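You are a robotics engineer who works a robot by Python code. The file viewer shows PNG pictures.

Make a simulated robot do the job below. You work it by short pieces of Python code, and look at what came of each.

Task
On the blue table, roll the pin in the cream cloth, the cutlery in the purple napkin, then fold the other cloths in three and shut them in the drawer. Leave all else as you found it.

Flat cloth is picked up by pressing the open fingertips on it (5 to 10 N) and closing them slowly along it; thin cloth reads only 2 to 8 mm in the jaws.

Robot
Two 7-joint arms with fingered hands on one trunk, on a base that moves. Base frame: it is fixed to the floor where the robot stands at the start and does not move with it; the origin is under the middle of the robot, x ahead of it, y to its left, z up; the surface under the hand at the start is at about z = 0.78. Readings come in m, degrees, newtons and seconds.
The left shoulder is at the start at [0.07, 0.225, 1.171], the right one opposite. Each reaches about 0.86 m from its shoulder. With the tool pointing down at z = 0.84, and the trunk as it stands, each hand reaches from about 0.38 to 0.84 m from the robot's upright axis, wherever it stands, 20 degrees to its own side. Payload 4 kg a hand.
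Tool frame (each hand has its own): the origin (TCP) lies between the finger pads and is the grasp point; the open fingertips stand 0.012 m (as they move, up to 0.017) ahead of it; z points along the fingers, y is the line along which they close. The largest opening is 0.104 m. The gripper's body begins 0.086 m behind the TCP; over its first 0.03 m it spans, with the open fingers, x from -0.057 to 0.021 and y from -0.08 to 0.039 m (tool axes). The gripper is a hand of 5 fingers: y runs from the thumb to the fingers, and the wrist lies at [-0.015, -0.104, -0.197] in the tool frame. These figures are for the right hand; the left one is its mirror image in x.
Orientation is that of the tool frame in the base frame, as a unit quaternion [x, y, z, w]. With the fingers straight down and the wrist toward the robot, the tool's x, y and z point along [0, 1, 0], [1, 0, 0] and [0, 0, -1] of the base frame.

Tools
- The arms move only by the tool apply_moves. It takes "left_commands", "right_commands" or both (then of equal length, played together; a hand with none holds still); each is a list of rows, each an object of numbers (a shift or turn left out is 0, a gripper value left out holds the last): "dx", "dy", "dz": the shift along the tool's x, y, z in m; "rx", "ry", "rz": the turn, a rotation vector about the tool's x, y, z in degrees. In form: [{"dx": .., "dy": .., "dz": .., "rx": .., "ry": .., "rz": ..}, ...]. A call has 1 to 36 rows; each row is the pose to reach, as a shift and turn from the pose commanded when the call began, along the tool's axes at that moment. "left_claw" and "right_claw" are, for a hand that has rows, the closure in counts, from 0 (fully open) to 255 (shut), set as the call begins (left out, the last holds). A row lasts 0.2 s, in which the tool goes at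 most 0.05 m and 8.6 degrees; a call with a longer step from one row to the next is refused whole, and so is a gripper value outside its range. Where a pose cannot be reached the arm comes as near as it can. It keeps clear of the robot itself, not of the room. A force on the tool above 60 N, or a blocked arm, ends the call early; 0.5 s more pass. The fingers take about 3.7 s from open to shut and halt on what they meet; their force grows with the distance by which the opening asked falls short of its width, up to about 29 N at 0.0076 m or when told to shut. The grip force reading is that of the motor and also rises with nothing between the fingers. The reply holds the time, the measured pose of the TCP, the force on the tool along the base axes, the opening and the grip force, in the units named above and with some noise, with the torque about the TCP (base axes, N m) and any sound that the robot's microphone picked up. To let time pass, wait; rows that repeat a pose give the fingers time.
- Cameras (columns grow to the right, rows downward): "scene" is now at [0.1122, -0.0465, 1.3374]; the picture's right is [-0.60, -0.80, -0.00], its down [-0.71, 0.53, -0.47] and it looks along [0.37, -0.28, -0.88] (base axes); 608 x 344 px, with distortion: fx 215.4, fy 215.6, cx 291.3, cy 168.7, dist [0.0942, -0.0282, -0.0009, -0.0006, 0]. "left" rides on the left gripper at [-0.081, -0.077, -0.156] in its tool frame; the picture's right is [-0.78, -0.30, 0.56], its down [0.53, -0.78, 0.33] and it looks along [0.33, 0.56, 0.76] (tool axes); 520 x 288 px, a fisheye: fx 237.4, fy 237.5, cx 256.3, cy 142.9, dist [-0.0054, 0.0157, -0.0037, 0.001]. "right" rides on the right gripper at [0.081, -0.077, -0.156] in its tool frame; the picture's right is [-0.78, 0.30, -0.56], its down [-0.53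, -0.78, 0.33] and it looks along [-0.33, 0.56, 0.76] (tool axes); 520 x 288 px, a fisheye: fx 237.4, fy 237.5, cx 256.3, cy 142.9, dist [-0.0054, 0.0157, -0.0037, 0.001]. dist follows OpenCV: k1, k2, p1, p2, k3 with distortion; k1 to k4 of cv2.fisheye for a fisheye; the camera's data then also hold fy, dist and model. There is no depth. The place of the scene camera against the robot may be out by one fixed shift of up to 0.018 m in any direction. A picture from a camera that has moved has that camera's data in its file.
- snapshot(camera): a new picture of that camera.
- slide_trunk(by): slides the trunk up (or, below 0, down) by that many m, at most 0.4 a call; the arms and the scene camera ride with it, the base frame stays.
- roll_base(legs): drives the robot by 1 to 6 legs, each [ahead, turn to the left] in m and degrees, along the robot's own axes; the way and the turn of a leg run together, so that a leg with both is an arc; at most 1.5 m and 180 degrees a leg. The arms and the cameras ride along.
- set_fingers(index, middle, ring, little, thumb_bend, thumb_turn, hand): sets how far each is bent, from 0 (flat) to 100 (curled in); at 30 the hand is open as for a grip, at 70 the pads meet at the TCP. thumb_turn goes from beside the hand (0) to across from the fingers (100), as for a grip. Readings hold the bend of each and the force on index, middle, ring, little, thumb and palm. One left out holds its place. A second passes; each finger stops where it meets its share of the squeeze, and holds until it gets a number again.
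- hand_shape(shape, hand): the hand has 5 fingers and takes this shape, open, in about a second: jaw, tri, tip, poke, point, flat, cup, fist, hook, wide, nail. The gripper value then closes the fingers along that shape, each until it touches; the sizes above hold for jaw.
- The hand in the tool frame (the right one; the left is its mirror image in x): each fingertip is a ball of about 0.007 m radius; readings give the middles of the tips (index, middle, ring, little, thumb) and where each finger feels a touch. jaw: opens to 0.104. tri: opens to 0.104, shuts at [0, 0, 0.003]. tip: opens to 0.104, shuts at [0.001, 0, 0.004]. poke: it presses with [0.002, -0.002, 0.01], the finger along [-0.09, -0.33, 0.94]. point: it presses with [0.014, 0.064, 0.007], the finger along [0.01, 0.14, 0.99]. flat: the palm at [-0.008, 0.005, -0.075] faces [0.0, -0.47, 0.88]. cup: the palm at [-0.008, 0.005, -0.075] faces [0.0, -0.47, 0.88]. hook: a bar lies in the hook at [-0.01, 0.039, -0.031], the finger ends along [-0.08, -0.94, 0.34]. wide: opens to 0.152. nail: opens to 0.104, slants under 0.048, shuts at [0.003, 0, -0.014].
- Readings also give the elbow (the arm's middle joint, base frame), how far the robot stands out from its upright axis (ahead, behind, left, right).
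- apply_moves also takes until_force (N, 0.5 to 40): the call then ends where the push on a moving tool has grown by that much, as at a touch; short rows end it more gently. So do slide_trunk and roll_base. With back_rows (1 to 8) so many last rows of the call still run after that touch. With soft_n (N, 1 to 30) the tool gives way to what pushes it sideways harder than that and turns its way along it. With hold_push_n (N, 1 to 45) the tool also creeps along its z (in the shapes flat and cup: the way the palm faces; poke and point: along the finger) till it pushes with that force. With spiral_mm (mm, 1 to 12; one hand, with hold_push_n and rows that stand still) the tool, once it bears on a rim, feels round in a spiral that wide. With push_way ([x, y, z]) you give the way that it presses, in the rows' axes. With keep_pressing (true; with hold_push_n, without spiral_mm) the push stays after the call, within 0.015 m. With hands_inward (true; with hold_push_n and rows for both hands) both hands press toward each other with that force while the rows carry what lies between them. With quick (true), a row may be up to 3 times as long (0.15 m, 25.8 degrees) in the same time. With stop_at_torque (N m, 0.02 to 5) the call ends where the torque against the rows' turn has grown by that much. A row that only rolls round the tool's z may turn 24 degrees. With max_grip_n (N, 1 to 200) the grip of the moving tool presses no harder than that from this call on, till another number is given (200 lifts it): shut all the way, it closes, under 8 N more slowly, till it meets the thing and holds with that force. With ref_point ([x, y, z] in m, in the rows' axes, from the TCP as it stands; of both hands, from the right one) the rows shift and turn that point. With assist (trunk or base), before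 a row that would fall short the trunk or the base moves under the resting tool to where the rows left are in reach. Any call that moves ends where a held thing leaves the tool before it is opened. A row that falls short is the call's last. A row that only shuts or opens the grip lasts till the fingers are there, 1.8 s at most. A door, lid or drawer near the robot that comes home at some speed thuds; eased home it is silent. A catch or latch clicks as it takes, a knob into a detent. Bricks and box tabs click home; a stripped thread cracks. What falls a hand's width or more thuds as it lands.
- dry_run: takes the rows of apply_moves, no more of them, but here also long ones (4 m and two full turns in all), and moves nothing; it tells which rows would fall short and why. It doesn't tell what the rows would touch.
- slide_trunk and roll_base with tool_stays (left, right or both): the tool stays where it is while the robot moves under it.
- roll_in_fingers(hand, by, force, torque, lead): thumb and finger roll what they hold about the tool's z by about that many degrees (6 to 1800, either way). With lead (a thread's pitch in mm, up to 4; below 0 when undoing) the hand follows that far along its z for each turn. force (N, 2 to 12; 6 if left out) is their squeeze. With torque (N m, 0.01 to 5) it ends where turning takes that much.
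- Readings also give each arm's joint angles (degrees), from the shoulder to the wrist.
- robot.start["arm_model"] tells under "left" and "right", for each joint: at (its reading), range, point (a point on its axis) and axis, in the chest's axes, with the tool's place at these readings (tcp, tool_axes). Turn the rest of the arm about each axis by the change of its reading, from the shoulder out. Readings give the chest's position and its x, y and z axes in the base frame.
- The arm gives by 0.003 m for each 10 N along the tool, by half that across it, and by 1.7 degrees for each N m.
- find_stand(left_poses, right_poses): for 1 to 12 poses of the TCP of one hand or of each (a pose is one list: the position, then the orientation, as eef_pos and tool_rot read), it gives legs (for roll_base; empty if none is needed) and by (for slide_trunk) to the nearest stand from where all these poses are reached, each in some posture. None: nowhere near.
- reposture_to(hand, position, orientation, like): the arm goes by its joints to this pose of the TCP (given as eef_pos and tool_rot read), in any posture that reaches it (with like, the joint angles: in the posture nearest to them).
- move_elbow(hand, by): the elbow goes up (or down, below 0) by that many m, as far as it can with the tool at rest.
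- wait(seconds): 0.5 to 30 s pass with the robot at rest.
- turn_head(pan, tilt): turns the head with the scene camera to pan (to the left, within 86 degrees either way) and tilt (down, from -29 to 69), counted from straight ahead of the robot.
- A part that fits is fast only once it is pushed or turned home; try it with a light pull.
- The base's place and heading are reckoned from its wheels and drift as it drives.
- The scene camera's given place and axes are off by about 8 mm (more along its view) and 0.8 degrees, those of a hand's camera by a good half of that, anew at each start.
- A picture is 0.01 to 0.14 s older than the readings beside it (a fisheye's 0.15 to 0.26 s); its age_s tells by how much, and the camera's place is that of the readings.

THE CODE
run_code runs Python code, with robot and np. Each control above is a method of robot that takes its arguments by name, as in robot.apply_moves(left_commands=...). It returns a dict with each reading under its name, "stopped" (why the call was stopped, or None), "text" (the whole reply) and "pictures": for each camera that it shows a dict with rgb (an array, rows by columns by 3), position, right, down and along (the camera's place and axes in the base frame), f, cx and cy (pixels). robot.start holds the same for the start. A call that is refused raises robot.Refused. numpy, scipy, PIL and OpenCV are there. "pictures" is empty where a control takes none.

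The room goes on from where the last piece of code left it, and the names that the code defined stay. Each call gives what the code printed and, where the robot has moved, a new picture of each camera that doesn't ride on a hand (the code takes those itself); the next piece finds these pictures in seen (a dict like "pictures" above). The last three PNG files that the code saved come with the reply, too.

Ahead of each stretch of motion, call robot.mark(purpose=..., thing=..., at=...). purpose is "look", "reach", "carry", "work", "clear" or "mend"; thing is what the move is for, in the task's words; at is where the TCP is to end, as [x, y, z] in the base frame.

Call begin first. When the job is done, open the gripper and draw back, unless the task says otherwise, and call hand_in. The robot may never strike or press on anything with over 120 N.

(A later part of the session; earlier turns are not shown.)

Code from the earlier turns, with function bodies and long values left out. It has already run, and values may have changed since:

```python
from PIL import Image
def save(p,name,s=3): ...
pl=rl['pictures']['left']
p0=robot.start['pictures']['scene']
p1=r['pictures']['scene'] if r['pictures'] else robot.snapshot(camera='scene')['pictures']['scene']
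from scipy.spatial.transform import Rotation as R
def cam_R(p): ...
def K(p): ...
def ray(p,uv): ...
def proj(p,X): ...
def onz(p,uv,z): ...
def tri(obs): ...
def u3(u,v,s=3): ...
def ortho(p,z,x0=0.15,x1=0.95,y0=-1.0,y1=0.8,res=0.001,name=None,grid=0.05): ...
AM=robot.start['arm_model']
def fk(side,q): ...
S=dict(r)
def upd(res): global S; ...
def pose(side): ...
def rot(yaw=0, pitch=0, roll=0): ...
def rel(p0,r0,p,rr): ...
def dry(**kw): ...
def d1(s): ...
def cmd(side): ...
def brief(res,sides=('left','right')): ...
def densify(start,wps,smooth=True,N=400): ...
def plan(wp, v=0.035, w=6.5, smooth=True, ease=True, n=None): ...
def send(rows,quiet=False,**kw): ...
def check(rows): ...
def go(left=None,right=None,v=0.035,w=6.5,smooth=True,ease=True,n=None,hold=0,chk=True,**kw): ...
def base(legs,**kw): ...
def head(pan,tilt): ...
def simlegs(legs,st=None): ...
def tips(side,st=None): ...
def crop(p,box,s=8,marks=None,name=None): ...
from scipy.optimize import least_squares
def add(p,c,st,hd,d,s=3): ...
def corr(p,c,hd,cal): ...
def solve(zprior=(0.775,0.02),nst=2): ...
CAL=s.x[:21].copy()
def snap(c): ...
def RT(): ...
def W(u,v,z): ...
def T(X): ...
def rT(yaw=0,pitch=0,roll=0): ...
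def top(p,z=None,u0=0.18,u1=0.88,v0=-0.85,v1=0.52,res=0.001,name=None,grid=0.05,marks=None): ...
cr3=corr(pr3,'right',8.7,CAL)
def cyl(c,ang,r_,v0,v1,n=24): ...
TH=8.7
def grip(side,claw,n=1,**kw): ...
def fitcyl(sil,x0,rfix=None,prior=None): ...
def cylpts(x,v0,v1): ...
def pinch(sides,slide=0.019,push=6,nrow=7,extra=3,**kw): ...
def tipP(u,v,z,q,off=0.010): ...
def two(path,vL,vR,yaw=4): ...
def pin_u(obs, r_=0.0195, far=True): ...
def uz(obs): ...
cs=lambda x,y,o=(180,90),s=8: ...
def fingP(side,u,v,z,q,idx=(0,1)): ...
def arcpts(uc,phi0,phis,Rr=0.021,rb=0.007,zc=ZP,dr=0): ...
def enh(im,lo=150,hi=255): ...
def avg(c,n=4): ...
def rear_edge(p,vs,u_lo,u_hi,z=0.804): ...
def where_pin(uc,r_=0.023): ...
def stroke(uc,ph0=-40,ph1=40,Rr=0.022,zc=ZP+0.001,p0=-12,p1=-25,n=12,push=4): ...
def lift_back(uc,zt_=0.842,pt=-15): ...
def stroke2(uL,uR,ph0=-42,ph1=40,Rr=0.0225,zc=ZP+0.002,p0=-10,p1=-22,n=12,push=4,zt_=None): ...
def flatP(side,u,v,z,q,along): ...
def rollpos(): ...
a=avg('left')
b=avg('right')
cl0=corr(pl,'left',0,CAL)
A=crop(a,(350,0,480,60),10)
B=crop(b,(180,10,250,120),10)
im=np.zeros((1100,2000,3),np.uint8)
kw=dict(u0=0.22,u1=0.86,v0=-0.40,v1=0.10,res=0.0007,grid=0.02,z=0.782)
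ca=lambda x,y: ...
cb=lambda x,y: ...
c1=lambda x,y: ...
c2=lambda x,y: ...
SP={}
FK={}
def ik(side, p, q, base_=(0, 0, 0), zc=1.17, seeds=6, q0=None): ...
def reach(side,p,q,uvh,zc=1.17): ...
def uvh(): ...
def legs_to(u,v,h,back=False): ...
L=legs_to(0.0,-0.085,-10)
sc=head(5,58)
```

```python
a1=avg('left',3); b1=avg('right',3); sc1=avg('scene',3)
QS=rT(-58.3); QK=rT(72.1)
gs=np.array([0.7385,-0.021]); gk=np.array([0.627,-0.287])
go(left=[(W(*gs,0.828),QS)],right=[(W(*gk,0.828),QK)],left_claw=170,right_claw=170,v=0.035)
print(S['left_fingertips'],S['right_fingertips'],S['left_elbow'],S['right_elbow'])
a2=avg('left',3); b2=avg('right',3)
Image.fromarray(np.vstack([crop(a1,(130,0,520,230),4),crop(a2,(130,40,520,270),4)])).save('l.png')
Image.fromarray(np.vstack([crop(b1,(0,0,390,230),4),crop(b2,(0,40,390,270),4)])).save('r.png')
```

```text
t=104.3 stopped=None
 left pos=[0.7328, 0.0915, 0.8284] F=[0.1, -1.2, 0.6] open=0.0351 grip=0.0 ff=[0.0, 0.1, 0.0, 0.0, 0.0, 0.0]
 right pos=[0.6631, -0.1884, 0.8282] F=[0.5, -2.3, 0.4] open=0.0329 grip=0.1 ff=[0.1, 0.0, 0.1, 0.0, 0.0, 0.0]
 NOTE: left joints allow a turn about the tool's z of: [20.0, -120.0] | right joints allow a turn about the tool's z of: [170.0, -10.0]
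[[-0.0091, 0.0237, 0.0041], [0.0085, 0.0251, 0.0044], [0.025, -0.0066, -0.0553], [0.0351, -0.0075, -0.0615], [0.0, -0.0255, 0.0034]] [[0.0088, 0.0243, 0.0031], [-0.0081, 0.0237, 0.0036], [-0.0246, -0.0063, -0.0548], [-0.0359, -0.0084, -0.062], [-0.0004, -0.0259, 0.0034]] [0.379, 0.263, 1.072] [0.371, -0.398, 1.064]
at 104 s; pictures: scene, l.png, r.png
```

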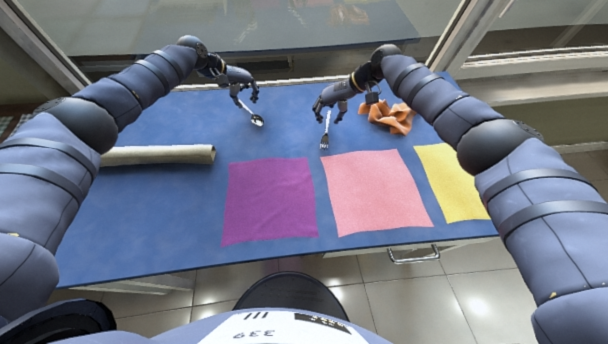

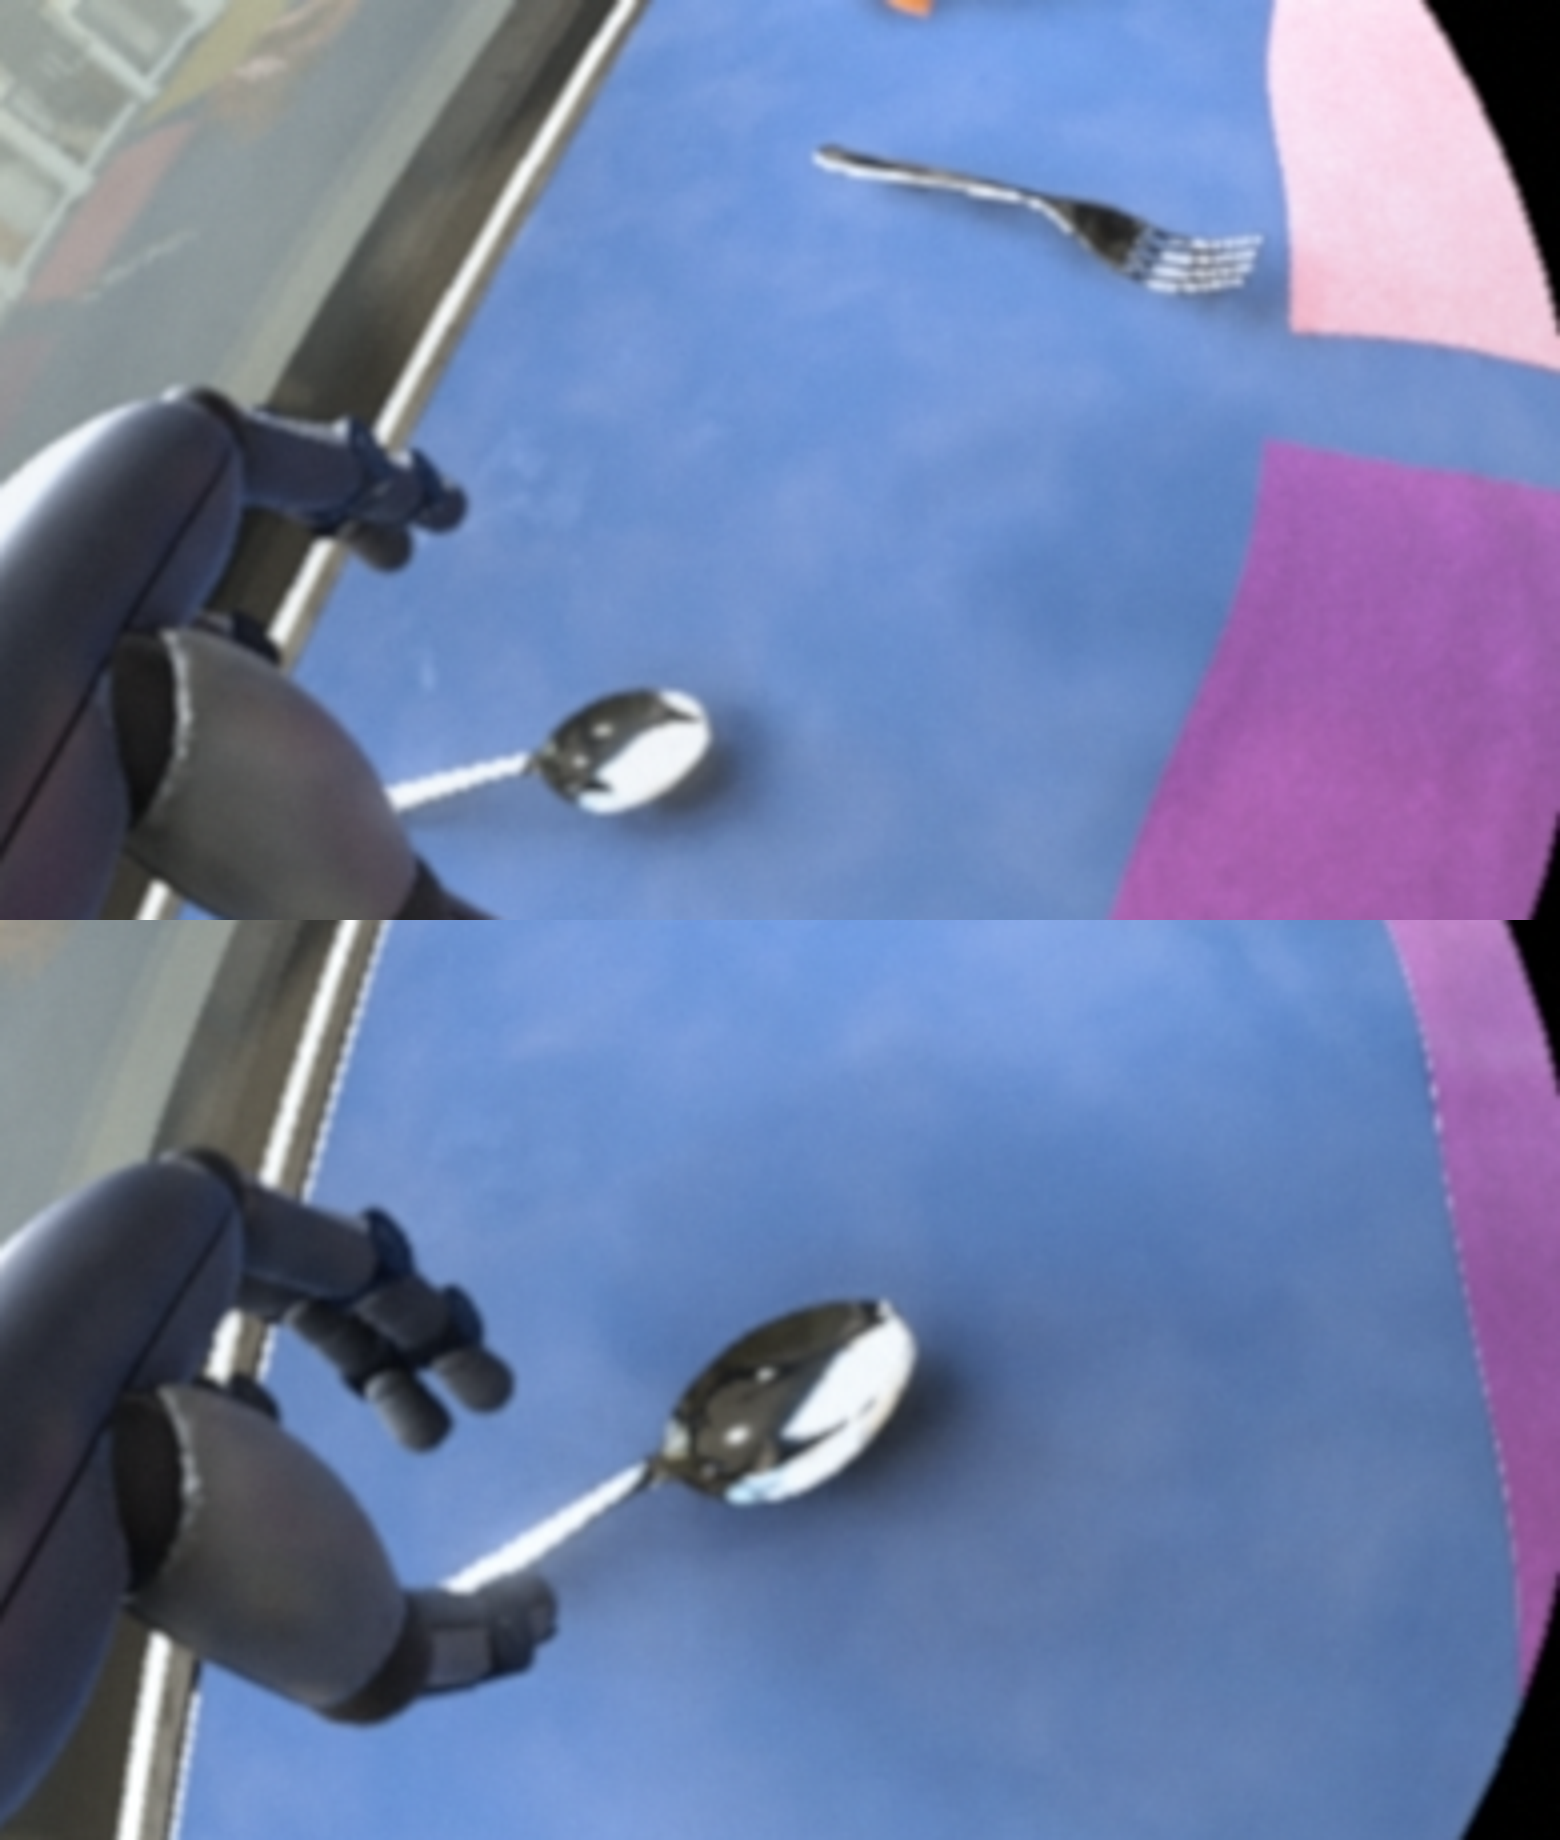

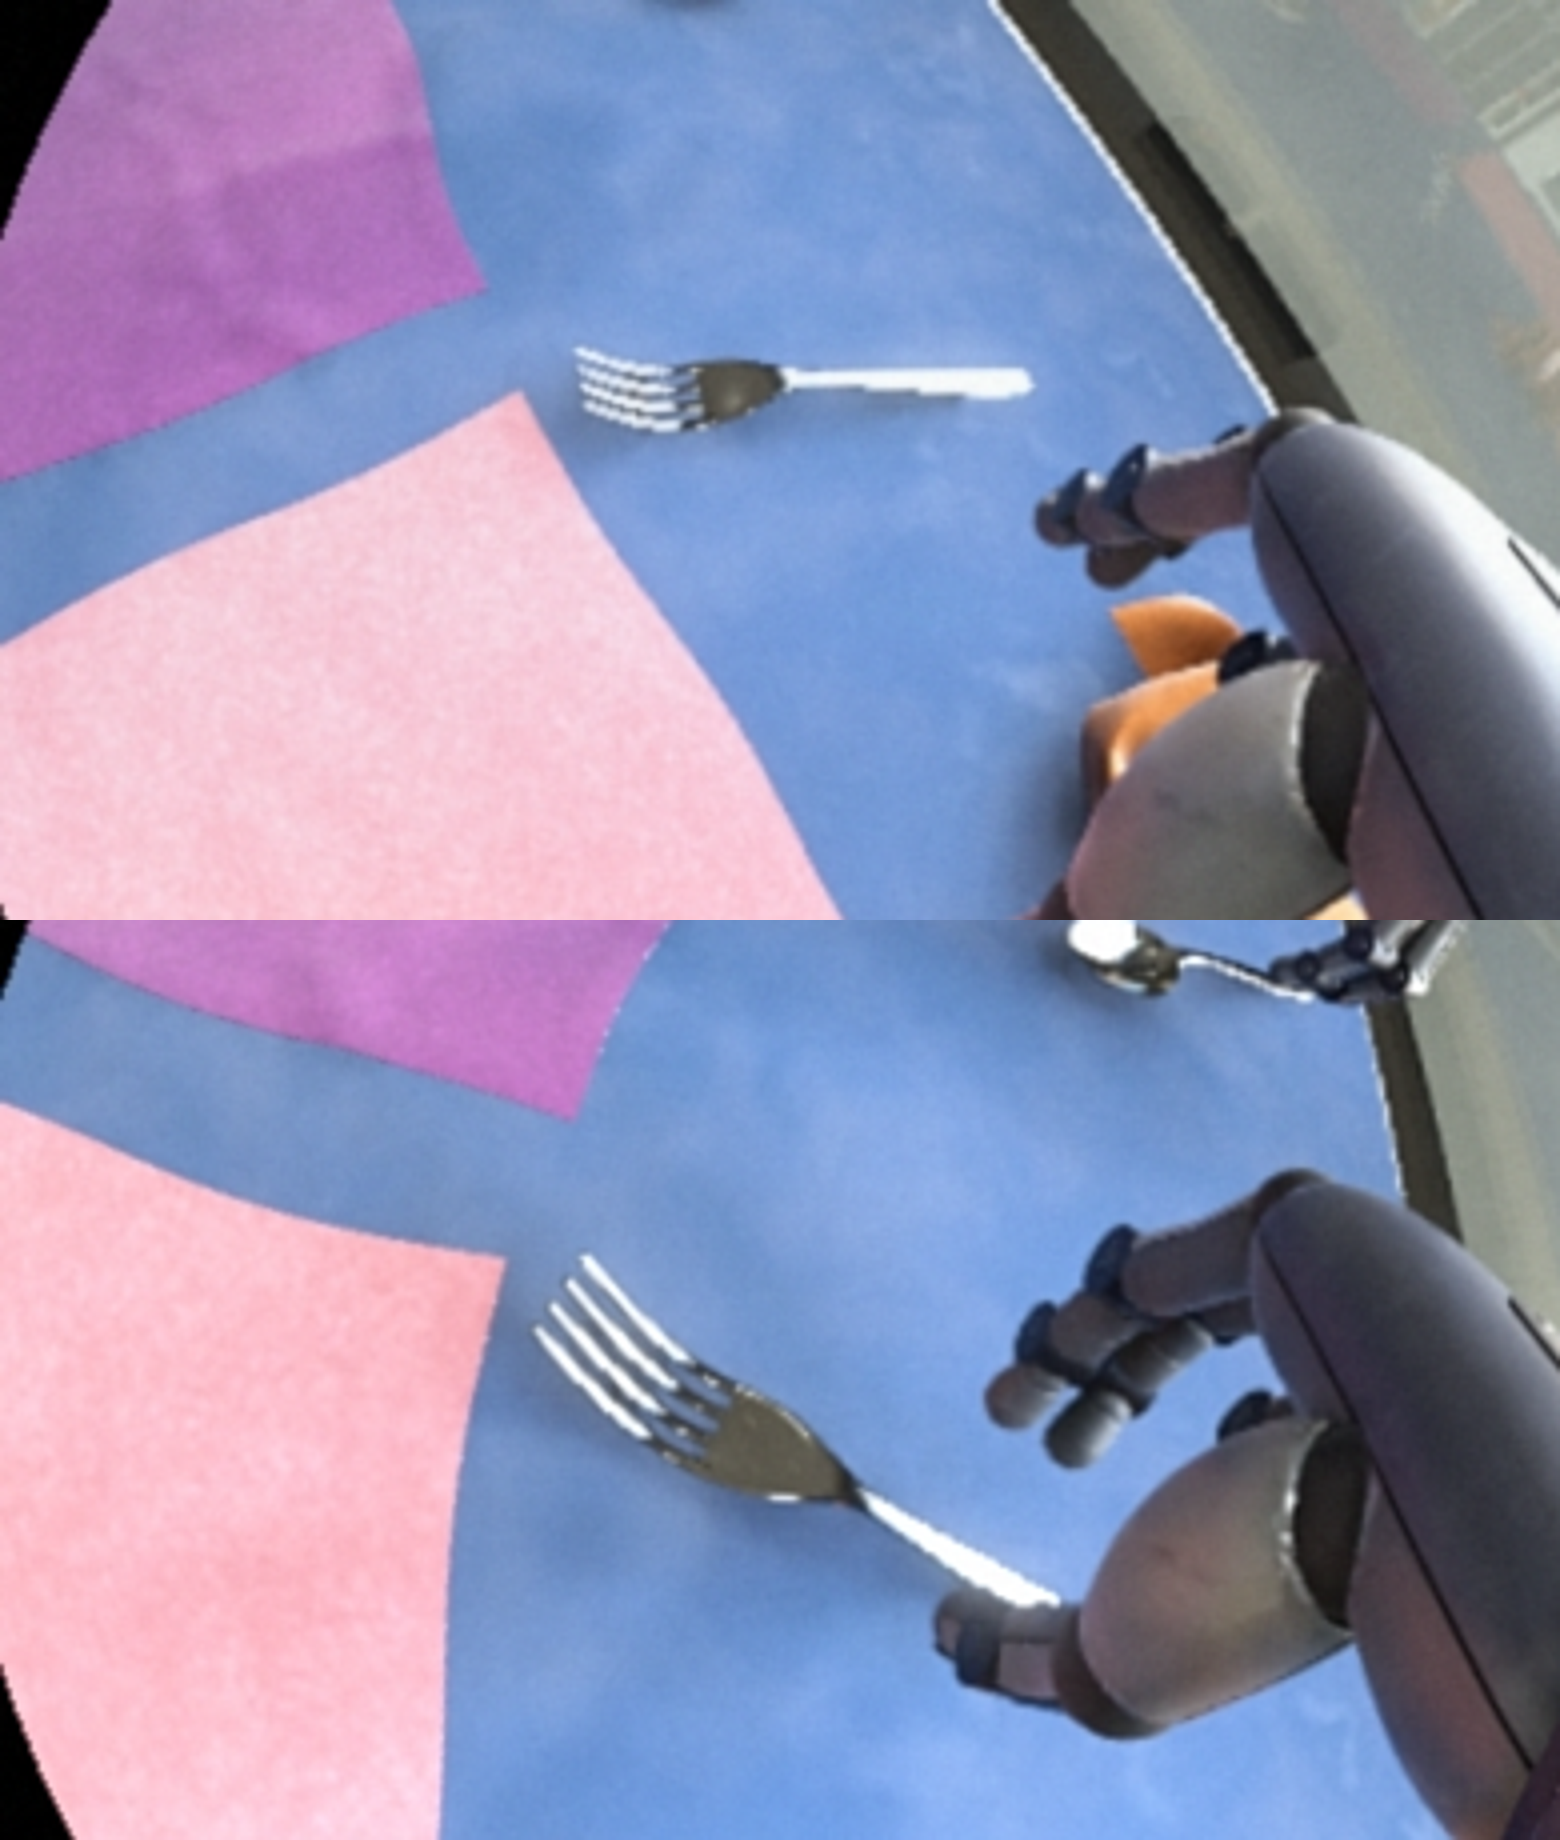

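```python
A1=lambda x,y:(a1,cs(x,y,(130,0),4)); A2=lambda x,y:(a2,cs(x,y-920,(130,40),4)); B1=lambda x,y:(b1,cs(x,y,(0,0),4)); B2=lambda x,y:(b2,cs(x,y-920,(0,40),4))
for k,o in dict(pfr=[A1(1266,441),B1(486,290),B2(574,1121)],kfl=[A1(1292,331),B1(520,390),B2(505,1259)],fneck=[A1(1035,201),B1(790,378),B2(862,1497)],fend=[A1(815,155),B1(1032,382)],ftip=[A1(1250,262),B1(578,380),B2(560,1293)],sneck=[A1(535,763),A2(650,1467),B2(1185,961)],stip=[A1(706,722),A2(908,1328),B2(1072,928)]).items():
    X,e=tri(o); print(k,T(X),np.round(e,4))
def linefit(obs,uref,x0):
    def f(x):
        c=W(uref,x[0],x[1]); d=RT().apply([1,x[2],x[3]]); out=[]
        for p,uv in obs:
            n=np.cross(ray(p,uv)[0],d); n/=np.linalg.norm(n); out.append((c-p['position'])@n)
        return out
    s=least_squares(f,x0); return s.x,s.fun
print(linefit([A1(900,174),A1(970,188),A1(1020,198),B1(950,381),B1(870,379),B1(810,378),B2(880,1508),B2(930,1538),B2(1000,1581)],0.627,[-0.287,0.79,-0.3,0]))
print(linefit([A1(510,768),A1(470,778),A1(400,799),A2(620,1484),A2(560,1523),A2(460,1583),B2(1205,964),B2(1230,972),B2(1270,987)],0.7385,[-0.02,0.79,0.6,0]))
```

```text
pfr [ 0.5209 -0.2032  0.7795] [0.0005 0.0007 0.0007]
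kfl [ 0.5159 -0.2446  0.7807] [0.0003 0.0006 0.0005]
fneck [ 0.6084 -0.2798  0.789 ] [0.0032 0.0031 0.0001]
fend [ 0.7176 -0.3152  0.7796] [0.0003 0.0003]
ftip [ 0.5303 -0.2559  0.7971] [0.001  0.001  0.0008]
sneck [ 0.7161 -0.0362  0.7924] [0.0018 0.0006 0.0013]
stip [ 0.6569 -0.0658  0.7991] [0.0026 0.0022 0.0016]
(array([-0.2862,  0.7873, -0.3129, -0.1159]), array([-0.0001,  0.0001, -0.0002, -0.0002, -0.0005, -0.0007,  0.0004,  0.0006,  0.0005]))
(array([-0.0223,  0.7901,  0.5811, -0.2032]), array([ 0.0006,  0.0004,  0.0014, -0.0004, -0.0005, -0.0014, -0.0002,  0.0002, -0.0001]))
at 104 s; pictures: none, as the robot has not moved
```

```python
QS=rT(-59.3); QK=rT(72.6)
gs=np.array([0.7385,-0.0222]); gk=np.array([0.627,-0.2862])
go(left=[(W(*gs,0.7948),QS)],right=[(W(*gk,0.7925),QK)],v=0.012)
grip(['left','right'],255,n=5,max_grip_n=9)
print(S['left_fingertips'],S['right_fingertips'])
a=snap('left'); b=snap('right')
Image.fromarray(np.vstack([crop(a,(130,40,520,270),4),crop(b,(0,40,390,270),4)])).save('l.png')
```

```text
t=105.8 stopped=None
 left pos=[0.7338, 0.0905, 0.7958] F=[-0.6, 0.3, -0.2] open=0.0351 grip=0.1 ff=[0.0, 0.1, 0.0, 0.0, 0.0, 0.0]
 right pos=[0.6631, -0.1883, 0.7927] F=[0.2, -1.8, 2.0] open=0.0329 grip=0.0 ff=[0.1, 0.1, 0.1, 0.1, 0.0, 0.0]
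 NOTE: left joints allow a turn about the tool's z of: [10.0, -120.0] | right joints allow a turn about the tool's z of: [160.0, -10.0]
t=108.9 stopped=None
 left pos=[0.734, 0.0907, 0.7953] F=[-1.4, 1.1, 0.3] open=0.0000 grip=9.9 ff=[0.0, 0.1, 0.1, 0.0, 0.1, 0.0]
 right pos=[0.6633, -0.1881, 0.7927] F=[0.0, -1.4, 2.5] open=0.0004 grip=8.9 ff=[4.4, 5.4, 0.0, 0.1, 9.6, 0.1]
 NOTE: left joints allow a turn about the tool's z of: [10.0, -120.0] | right joints allow a turn about the tool's z of: [160.0, -10.0]
[[-0.0089, 0.0022, 0.0044], [0.0104, 0.003, 0.0013], [0.0246, -0.0045, -0.0641], [0.0362, -0.0055, -0.0699], [0.0, -0.0048, 0.0006]] [[0.0096, 0.0093, 0.0043], [-0.009, 0.0084, 0.0055], [-0.0252, -0.006, -0.0648], [-0.0374, -0.0061, -0.0692], [0.0, -0.0086, 0.003]]
at 109 s; pictures: scene, l.png
```

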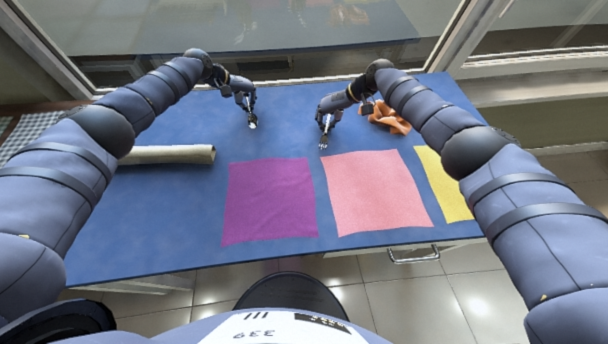

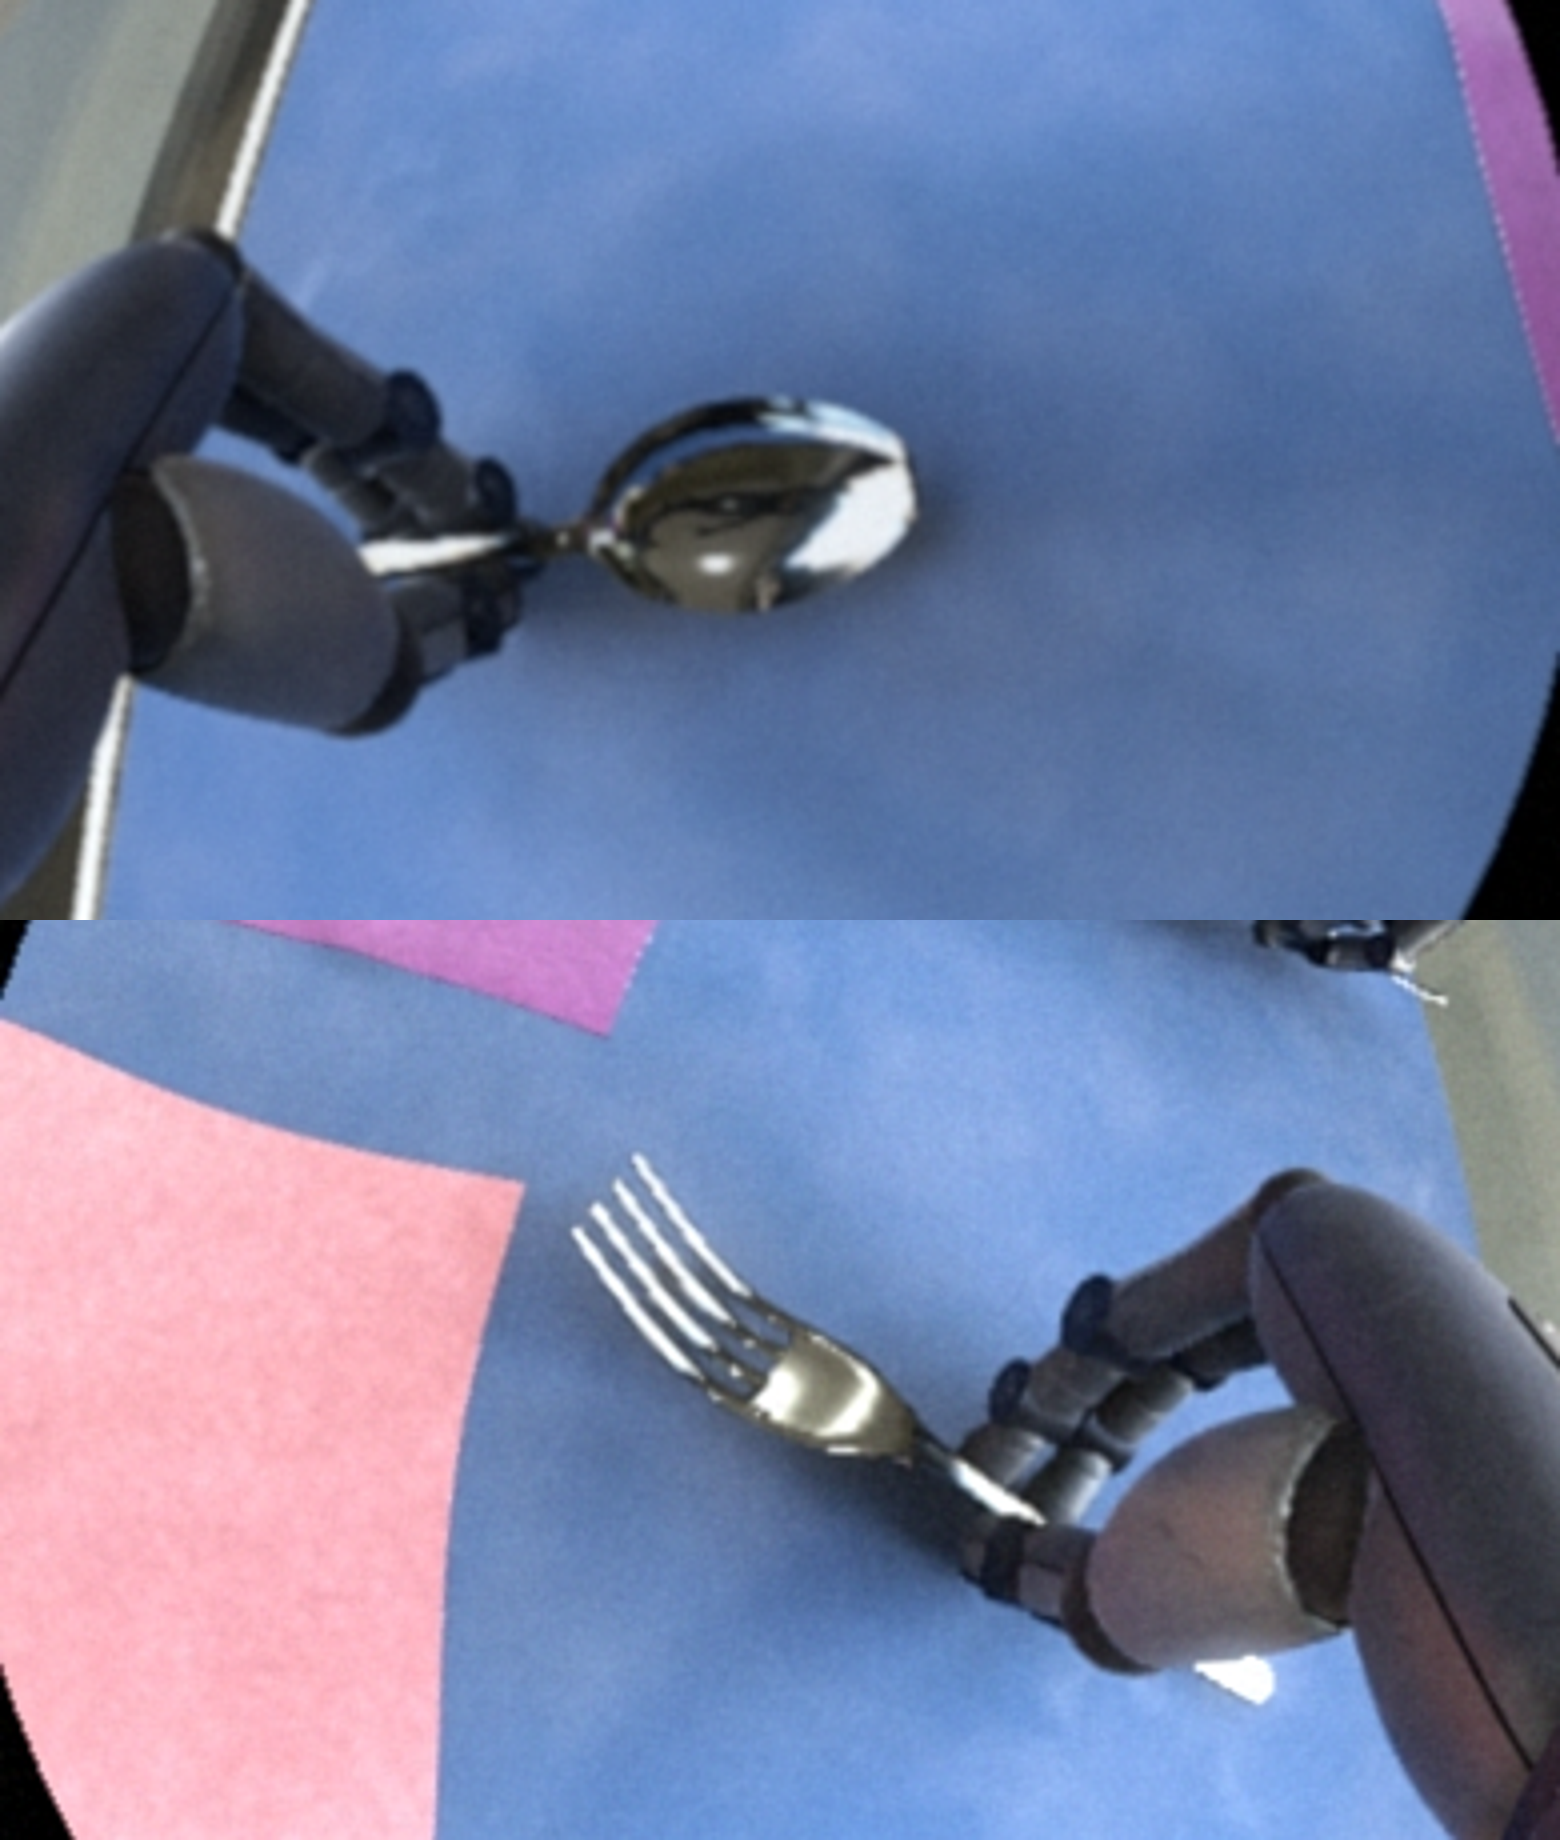

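```python
robot.mark(purpose='mend',thing='spoon',at=list(W(*gs,0.799)))
send({'left':[(W(*gs,0.7935),QS)]*4},left_claw=175)
a3=avg('left',3); b3=avg('right',3); sc=avg('scene',3)
im=np.zeros((920+500,1560,3),np.uint8); im[:920]=crop(a3,(130,40,520,270),4); im[920:,:1000]=crop(b3,(270,10,370,60),10); im[920:,1000:1500]=crop(sc,(225,85,275,135),10)
Image.fromarray(im).save('l.png')
```

```text
t=110.2 stopped=None
 left pos=[0.7331, 0.0906, 0.7941] F=[-2.3, -0.2, 0.3] open=0.0320 grip=0.0 ff=[0.0, 0.0, 0.0, 0.0, 0.1, 0.0]
 NOTE: left joints allow a turn about the tool's z of: [10.0, -120.0]
at 110 s; pictures: scene, l.png
```

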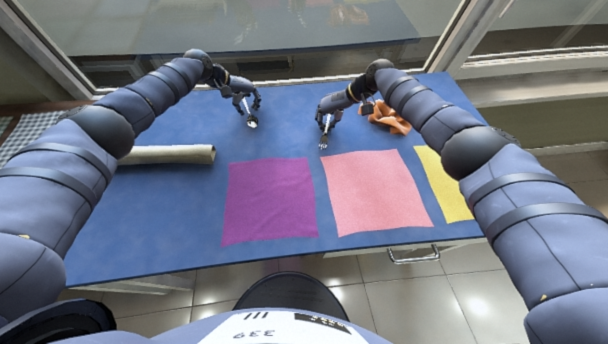

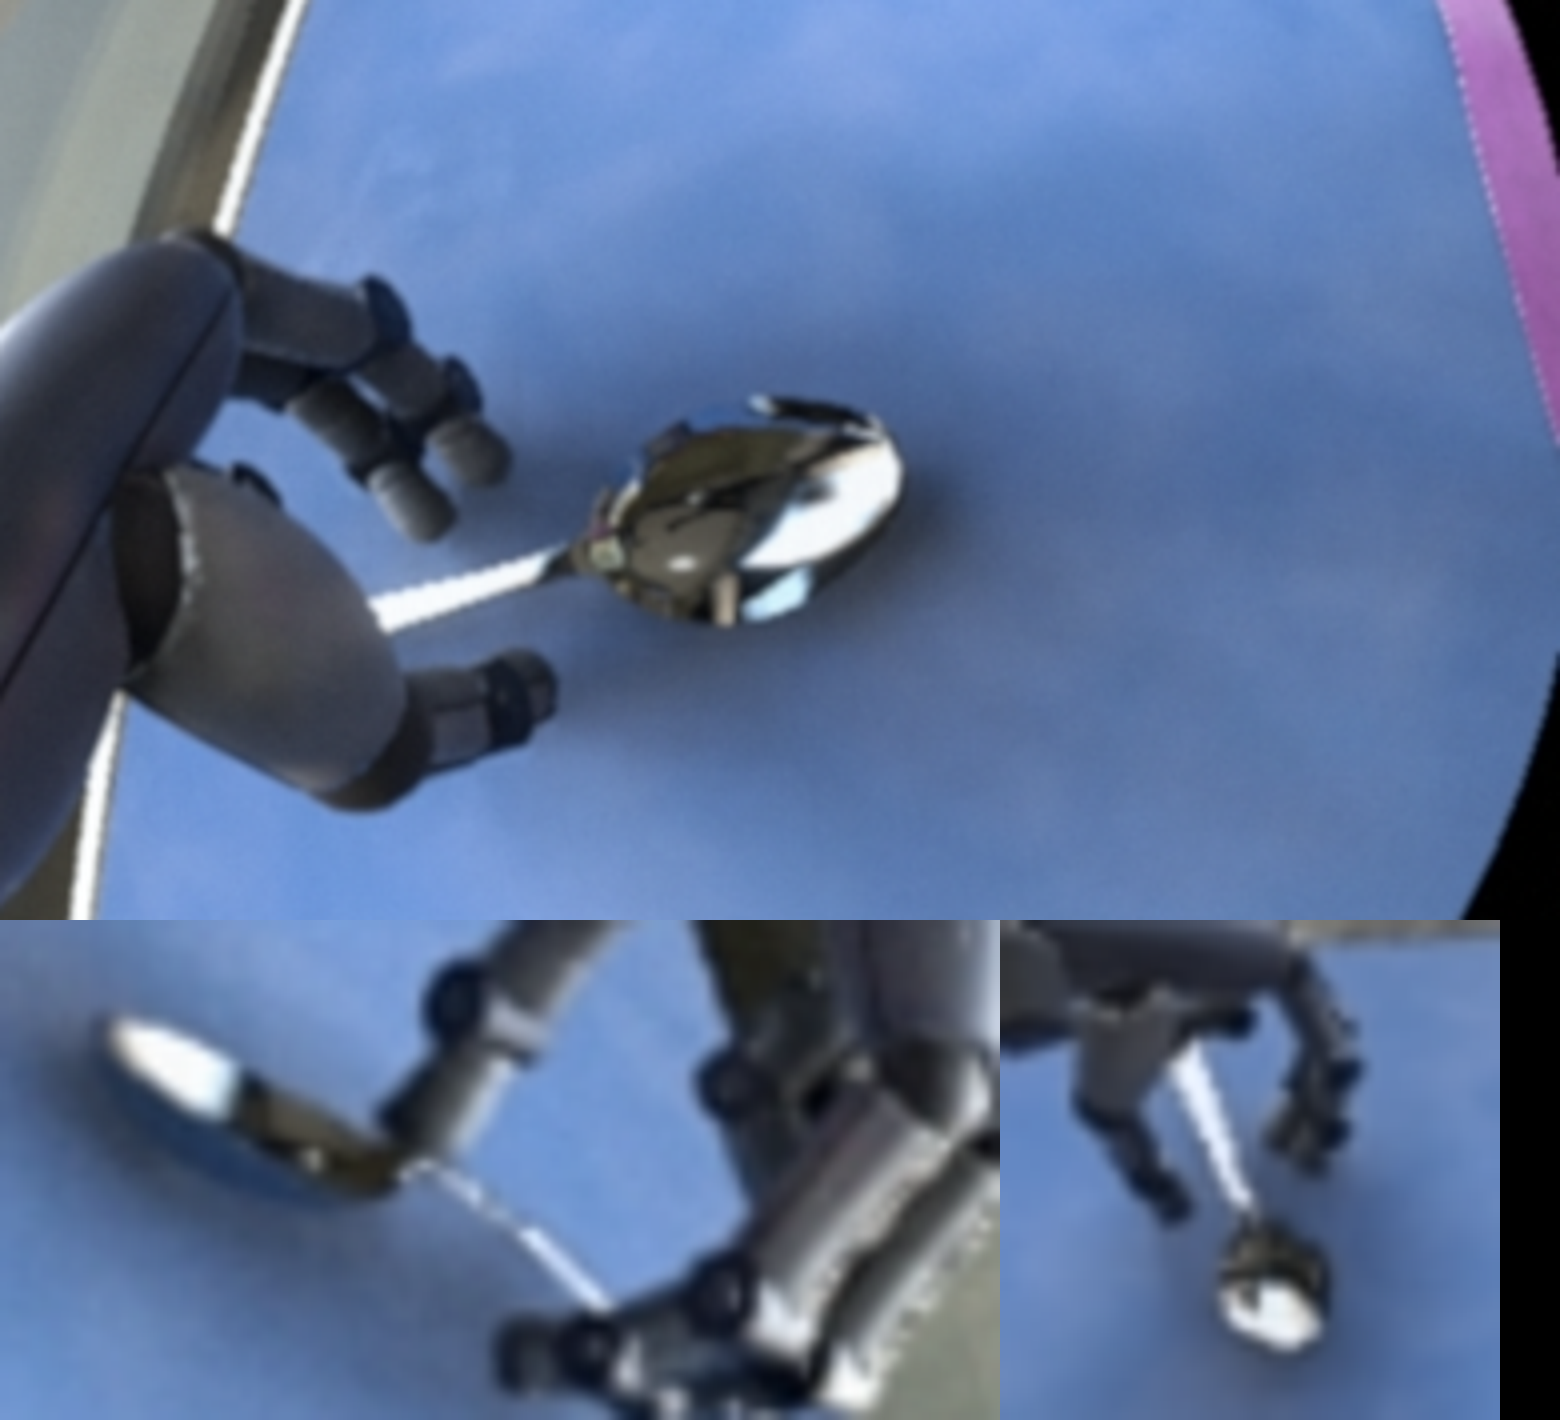

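```python
A3=lambda x,y:(a3,cs(x,y,(130,40),4)); B3=lambda x,y:(b3,cs(x,y-920,(270,10),10)); C3=lambda x,y:(sc,cs(x-1000,y-920,(225,85),10))
for k,o in dict(neck=[A3(565,560),B3(412,1168),C3(1248,1215)],tip=[A3(903,470),B3(110,1025),C3(1290,1348)]).items():
    X,e=tri(o); print(k,T(X),np.round(e,4))
obs=[A3(530,570),A3(460,592),A3(390,614),B3(470,1195),B3(535,1243),B3(598,1303),C3(1235,1190),C3(1210,1125),C3(1185,1060)]
print(linefit(obs,0.7385,[-0.02,0.79,0.3,0]))
print(linefit(obs[:6],0.7385,[-0.02,0.79,0.3,0]))
print(T(tips('left')))
print('index seen',T(tri([A3(480,455),B3(528,1355)])[0]),'thumb',T(tri([A3(525,685),B3(415,1128),C3(1165,1200)])[0]))
```

```text
neck [ 0.7164 -0.0254  0.7932] [0.0007 0.0005 0.0011]
tip [ 0.6534 -0.0401  0.7926] [0.0014 0.0017 0.0021]
(array([-0.019 ,  0.7927,  0.2437, -0.1831]), array([-0.0004, -0.0005, -0.0003, -0.0005,  0.0005, -0.0003,  0.0008,  0.0004,  0.    ]))
(array([-0.0194,  0.7927,  0.2476, -0.181 ]), array([ 0.    , -0.    ,  0.    , -0.0003,  0.0006, -0.0003]))
[[ 0.7429 -0.0461  0.7899]
 [ 0.7587 -0.0364  0.79  ]
 [ 0.7559 -0.0025  0.8528]
 [ 0.765   0.0033  0.8593]
 [ 0.7256  0.0002  0.791 ]]
index seen [ 0.7434 -0.049   0.7901] thumb [0.7269 0.0012 0.7885]
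at 110 s; pictures: none, as the robot has not moved
```

```python
gs=np.array([0.7365,-0.0195])
for yw,rl in [(-76,-8),(-72,-6),(-68,-5),(-68,0),(-65,0)]:
    t=check({'left':[(W(*gs,0.7982),rT(yw,0,rl))]}); print(yw,rl,t.split('\n')[0][:200])
    if 'fall short' not in t: break
QS=rT(yw,0,rl)
go(left=[(W(*gs,0.7982),QS)],v=0.012,w=4)
grip('left',255,n=4,max_grip_n=8)
print(S['left_fingertips'])
a=snap('left'); b=snap('right')
im=np.zeros((920+500,1560,3),np.uint8); im[:920]=crop(a,(130,40,520,270),4); im[920:,:1000]=crop(b,(270,10,370,60),10)
Image.fromarray(im).save('l.png')
```

```text
-76 -8 left hand would fall short: row 1 (row 1: the arm is stretched; short by 0.003 m and 9.0 degrees; no clear posture reaches the last pose from here; it does with the base 0.1 m ahead and 0.0 to the lef
-72 -6 left hand would fall short: row 1 (row 1: the arm is stretched; short by 0.002 m and 4.0 degrees; the last pose is in reach with the trunk moved by -0.05 m; with assist the robot looks for a place fro
-68 -5 every row is in reach
t=111.7 stopped=None
 left pos=[0.7297, 0.0931, 0.7989] F=[-0.1, 0.6, -0.2] open=0.0328 grip=0.0 ff=[0.1, 0.1, 0.1, 0.1, 0.0, 0.0]
 NOTE: left joints allow a turn about the tool's z of: [0.0, -120.0]
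t=114.2 stopped=None
 left pos=[0.7298, 0.0931, 0.7994] F=[0.6, 1.4, 0.6] open=0.0036 grip=8.3 ff=[3.1, 3.2, 0.1, 0.0, 6.2, 0.0]
 NOTE: left joints allow a turn about the tool's z of: [0.0, -120.0]
[[-0.0086, 0.006, 0.0031], [0.0089, 0.0074, 0.0045], [0.0244, -0.0072, -0.0626], [0.0366, -0.0065, -0.0697], [0.0011, -0.0102, 0.0016]]
at 114 s; pictures: scene, l.png
```

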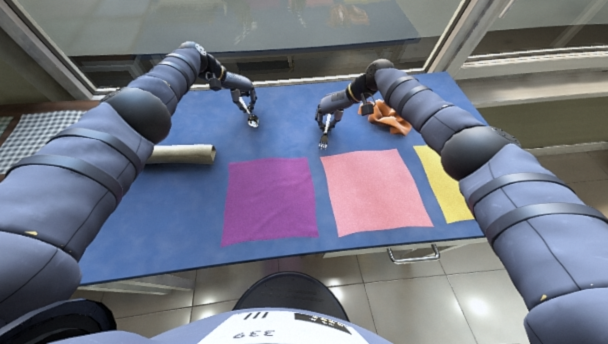

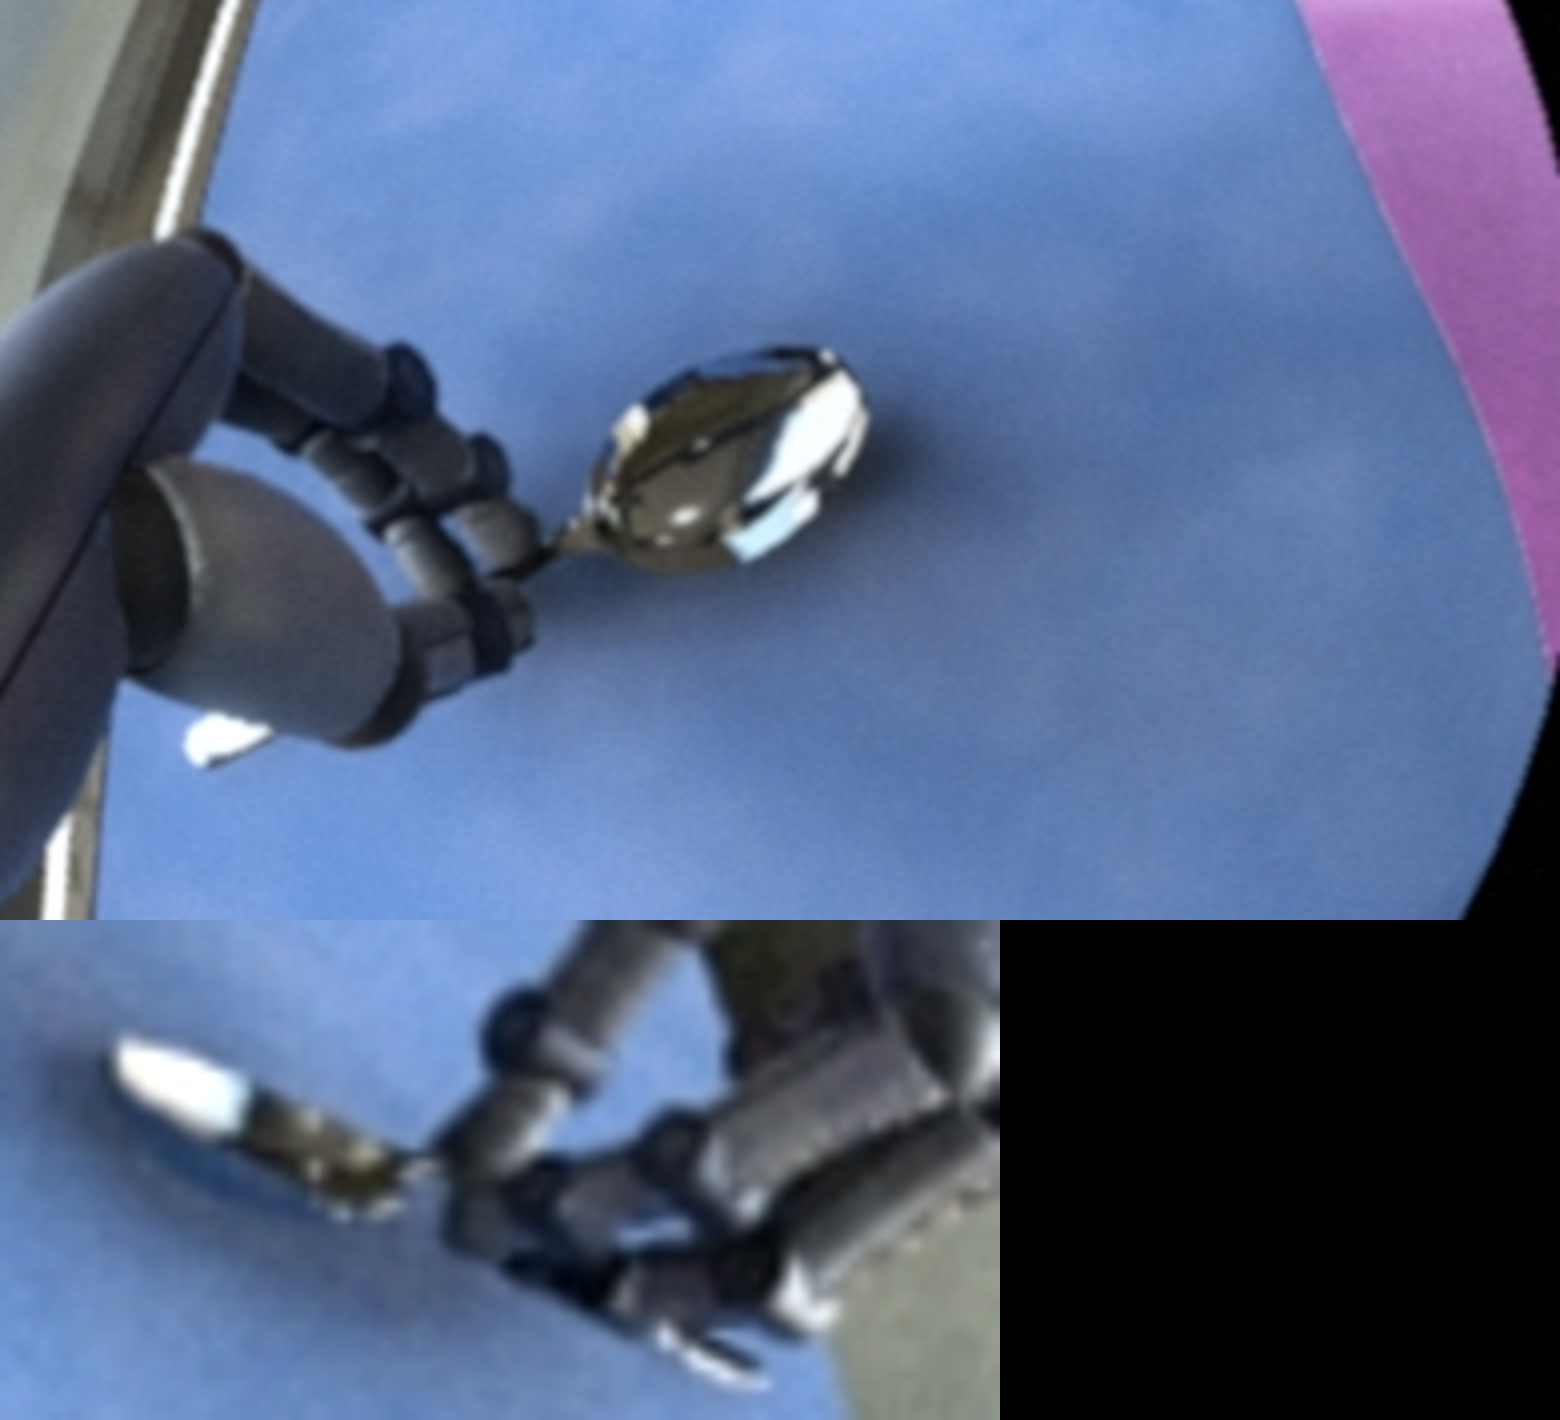

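```python
robot.mark(purpose='carry',thing='cutlery',at=list(W(0.34,-0.081,0.795)))
pL,qL=cmd('left'); pR,qR=cmd('right')
go(left=[(pL+[0,0,0.02],qL),(W(0.70,0.02,0.845),rT(-50,0,-5))],right=[(pR+[0,0,0.02],qR),(W(0.58,-0.27,0.84),rT(50))],v=0.018,w=4)
assert S['left_finger forces'][4]>3 and S['right_finger forces'][4]>3
base([[-0.078,11.2]]); print(uvh())
a=snap('left'); b=snap('right'); sc=snap('scene')
Image.fromarray(np.vstack([crop(a,(130,40,520,270),4),crop(b,(0,40,390,270),4)])).save('l.png')
top(sc,u0=0.2,u1=0.6,v0=-0.3,v1=0.15,res=0.0006,grid=0.02,z=0.782,name='t.png');
```

```text
t=115.1 stopped=stopped in row 3 (left hand): the held thing left the tool; the commanded pose is now the measured one
 left pos=[0.7301, 0.0943, 0.8268] F=[-0.6, -0.1, 0.7] open=0.0000 grip=4.9 ff=[0.0, 0.1, 0.1, 0.1, 0.0, 0.0]
 right pos=[0.6615, -0.1875, 0.8201] F=[0.2, -2.4, -1.1] open=0.0004 grip=8.6 ff=[4.8, 5.3, 0.1, 0.0, 9.8, 0.0]
 NOTE: left joints allow a turn about the tool's z of: [0.0, -130.0] | right joints allow a turn about the tool's z of: [160.0, -20.0] | stopped in row 3 (left hand): the held thing left the tool; the commanded pose is now the measured one
Traceback (most recent call last):
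  File "code50", line 5, in <module>
    assert S['left_finger forces'][4]>3 and S['right_finger forces'][4]>3
           ^^^^^^^^^^^^^^^^^^^^^^^^^^^^^^^^^^^^^^^^^^^^^^^^^^^^^^^^^^^^^^
AssertionError
at 115 s; pictures: scene
```

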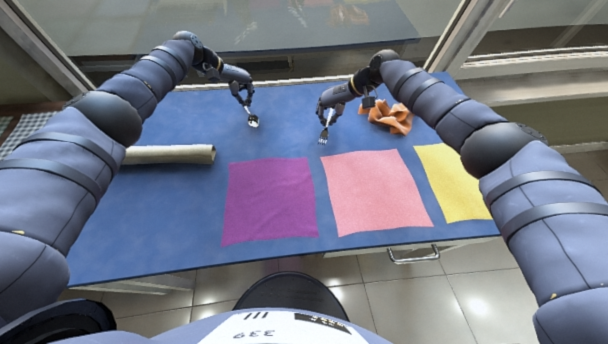

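```python
a3=avg('left',3); b3=avg('right',3); sc=avg('scene',3)
im=np.zeros((920+500,1560,3),np.uint8); im[:920]=crop(a3,(130,40,520,270),4); im[920:,:1000]=crop(b3,(265,25,365,75),10); im[920:,1000:1500]=crop(sc,(225,85,275,135),10)
Image.fromarray(im).save('l.png'); print(S['left_fingertips'])
```

```text
[[-0.0086, 0.004, 0.0047], [0.0097, 0.004, 0.0044], [0.0255, -0.0073, -0.056], [0.0361, -0.009, -0.0623], [0.0006, -0.007, 0.0036]]
at 115 s; pictures: l.png
```

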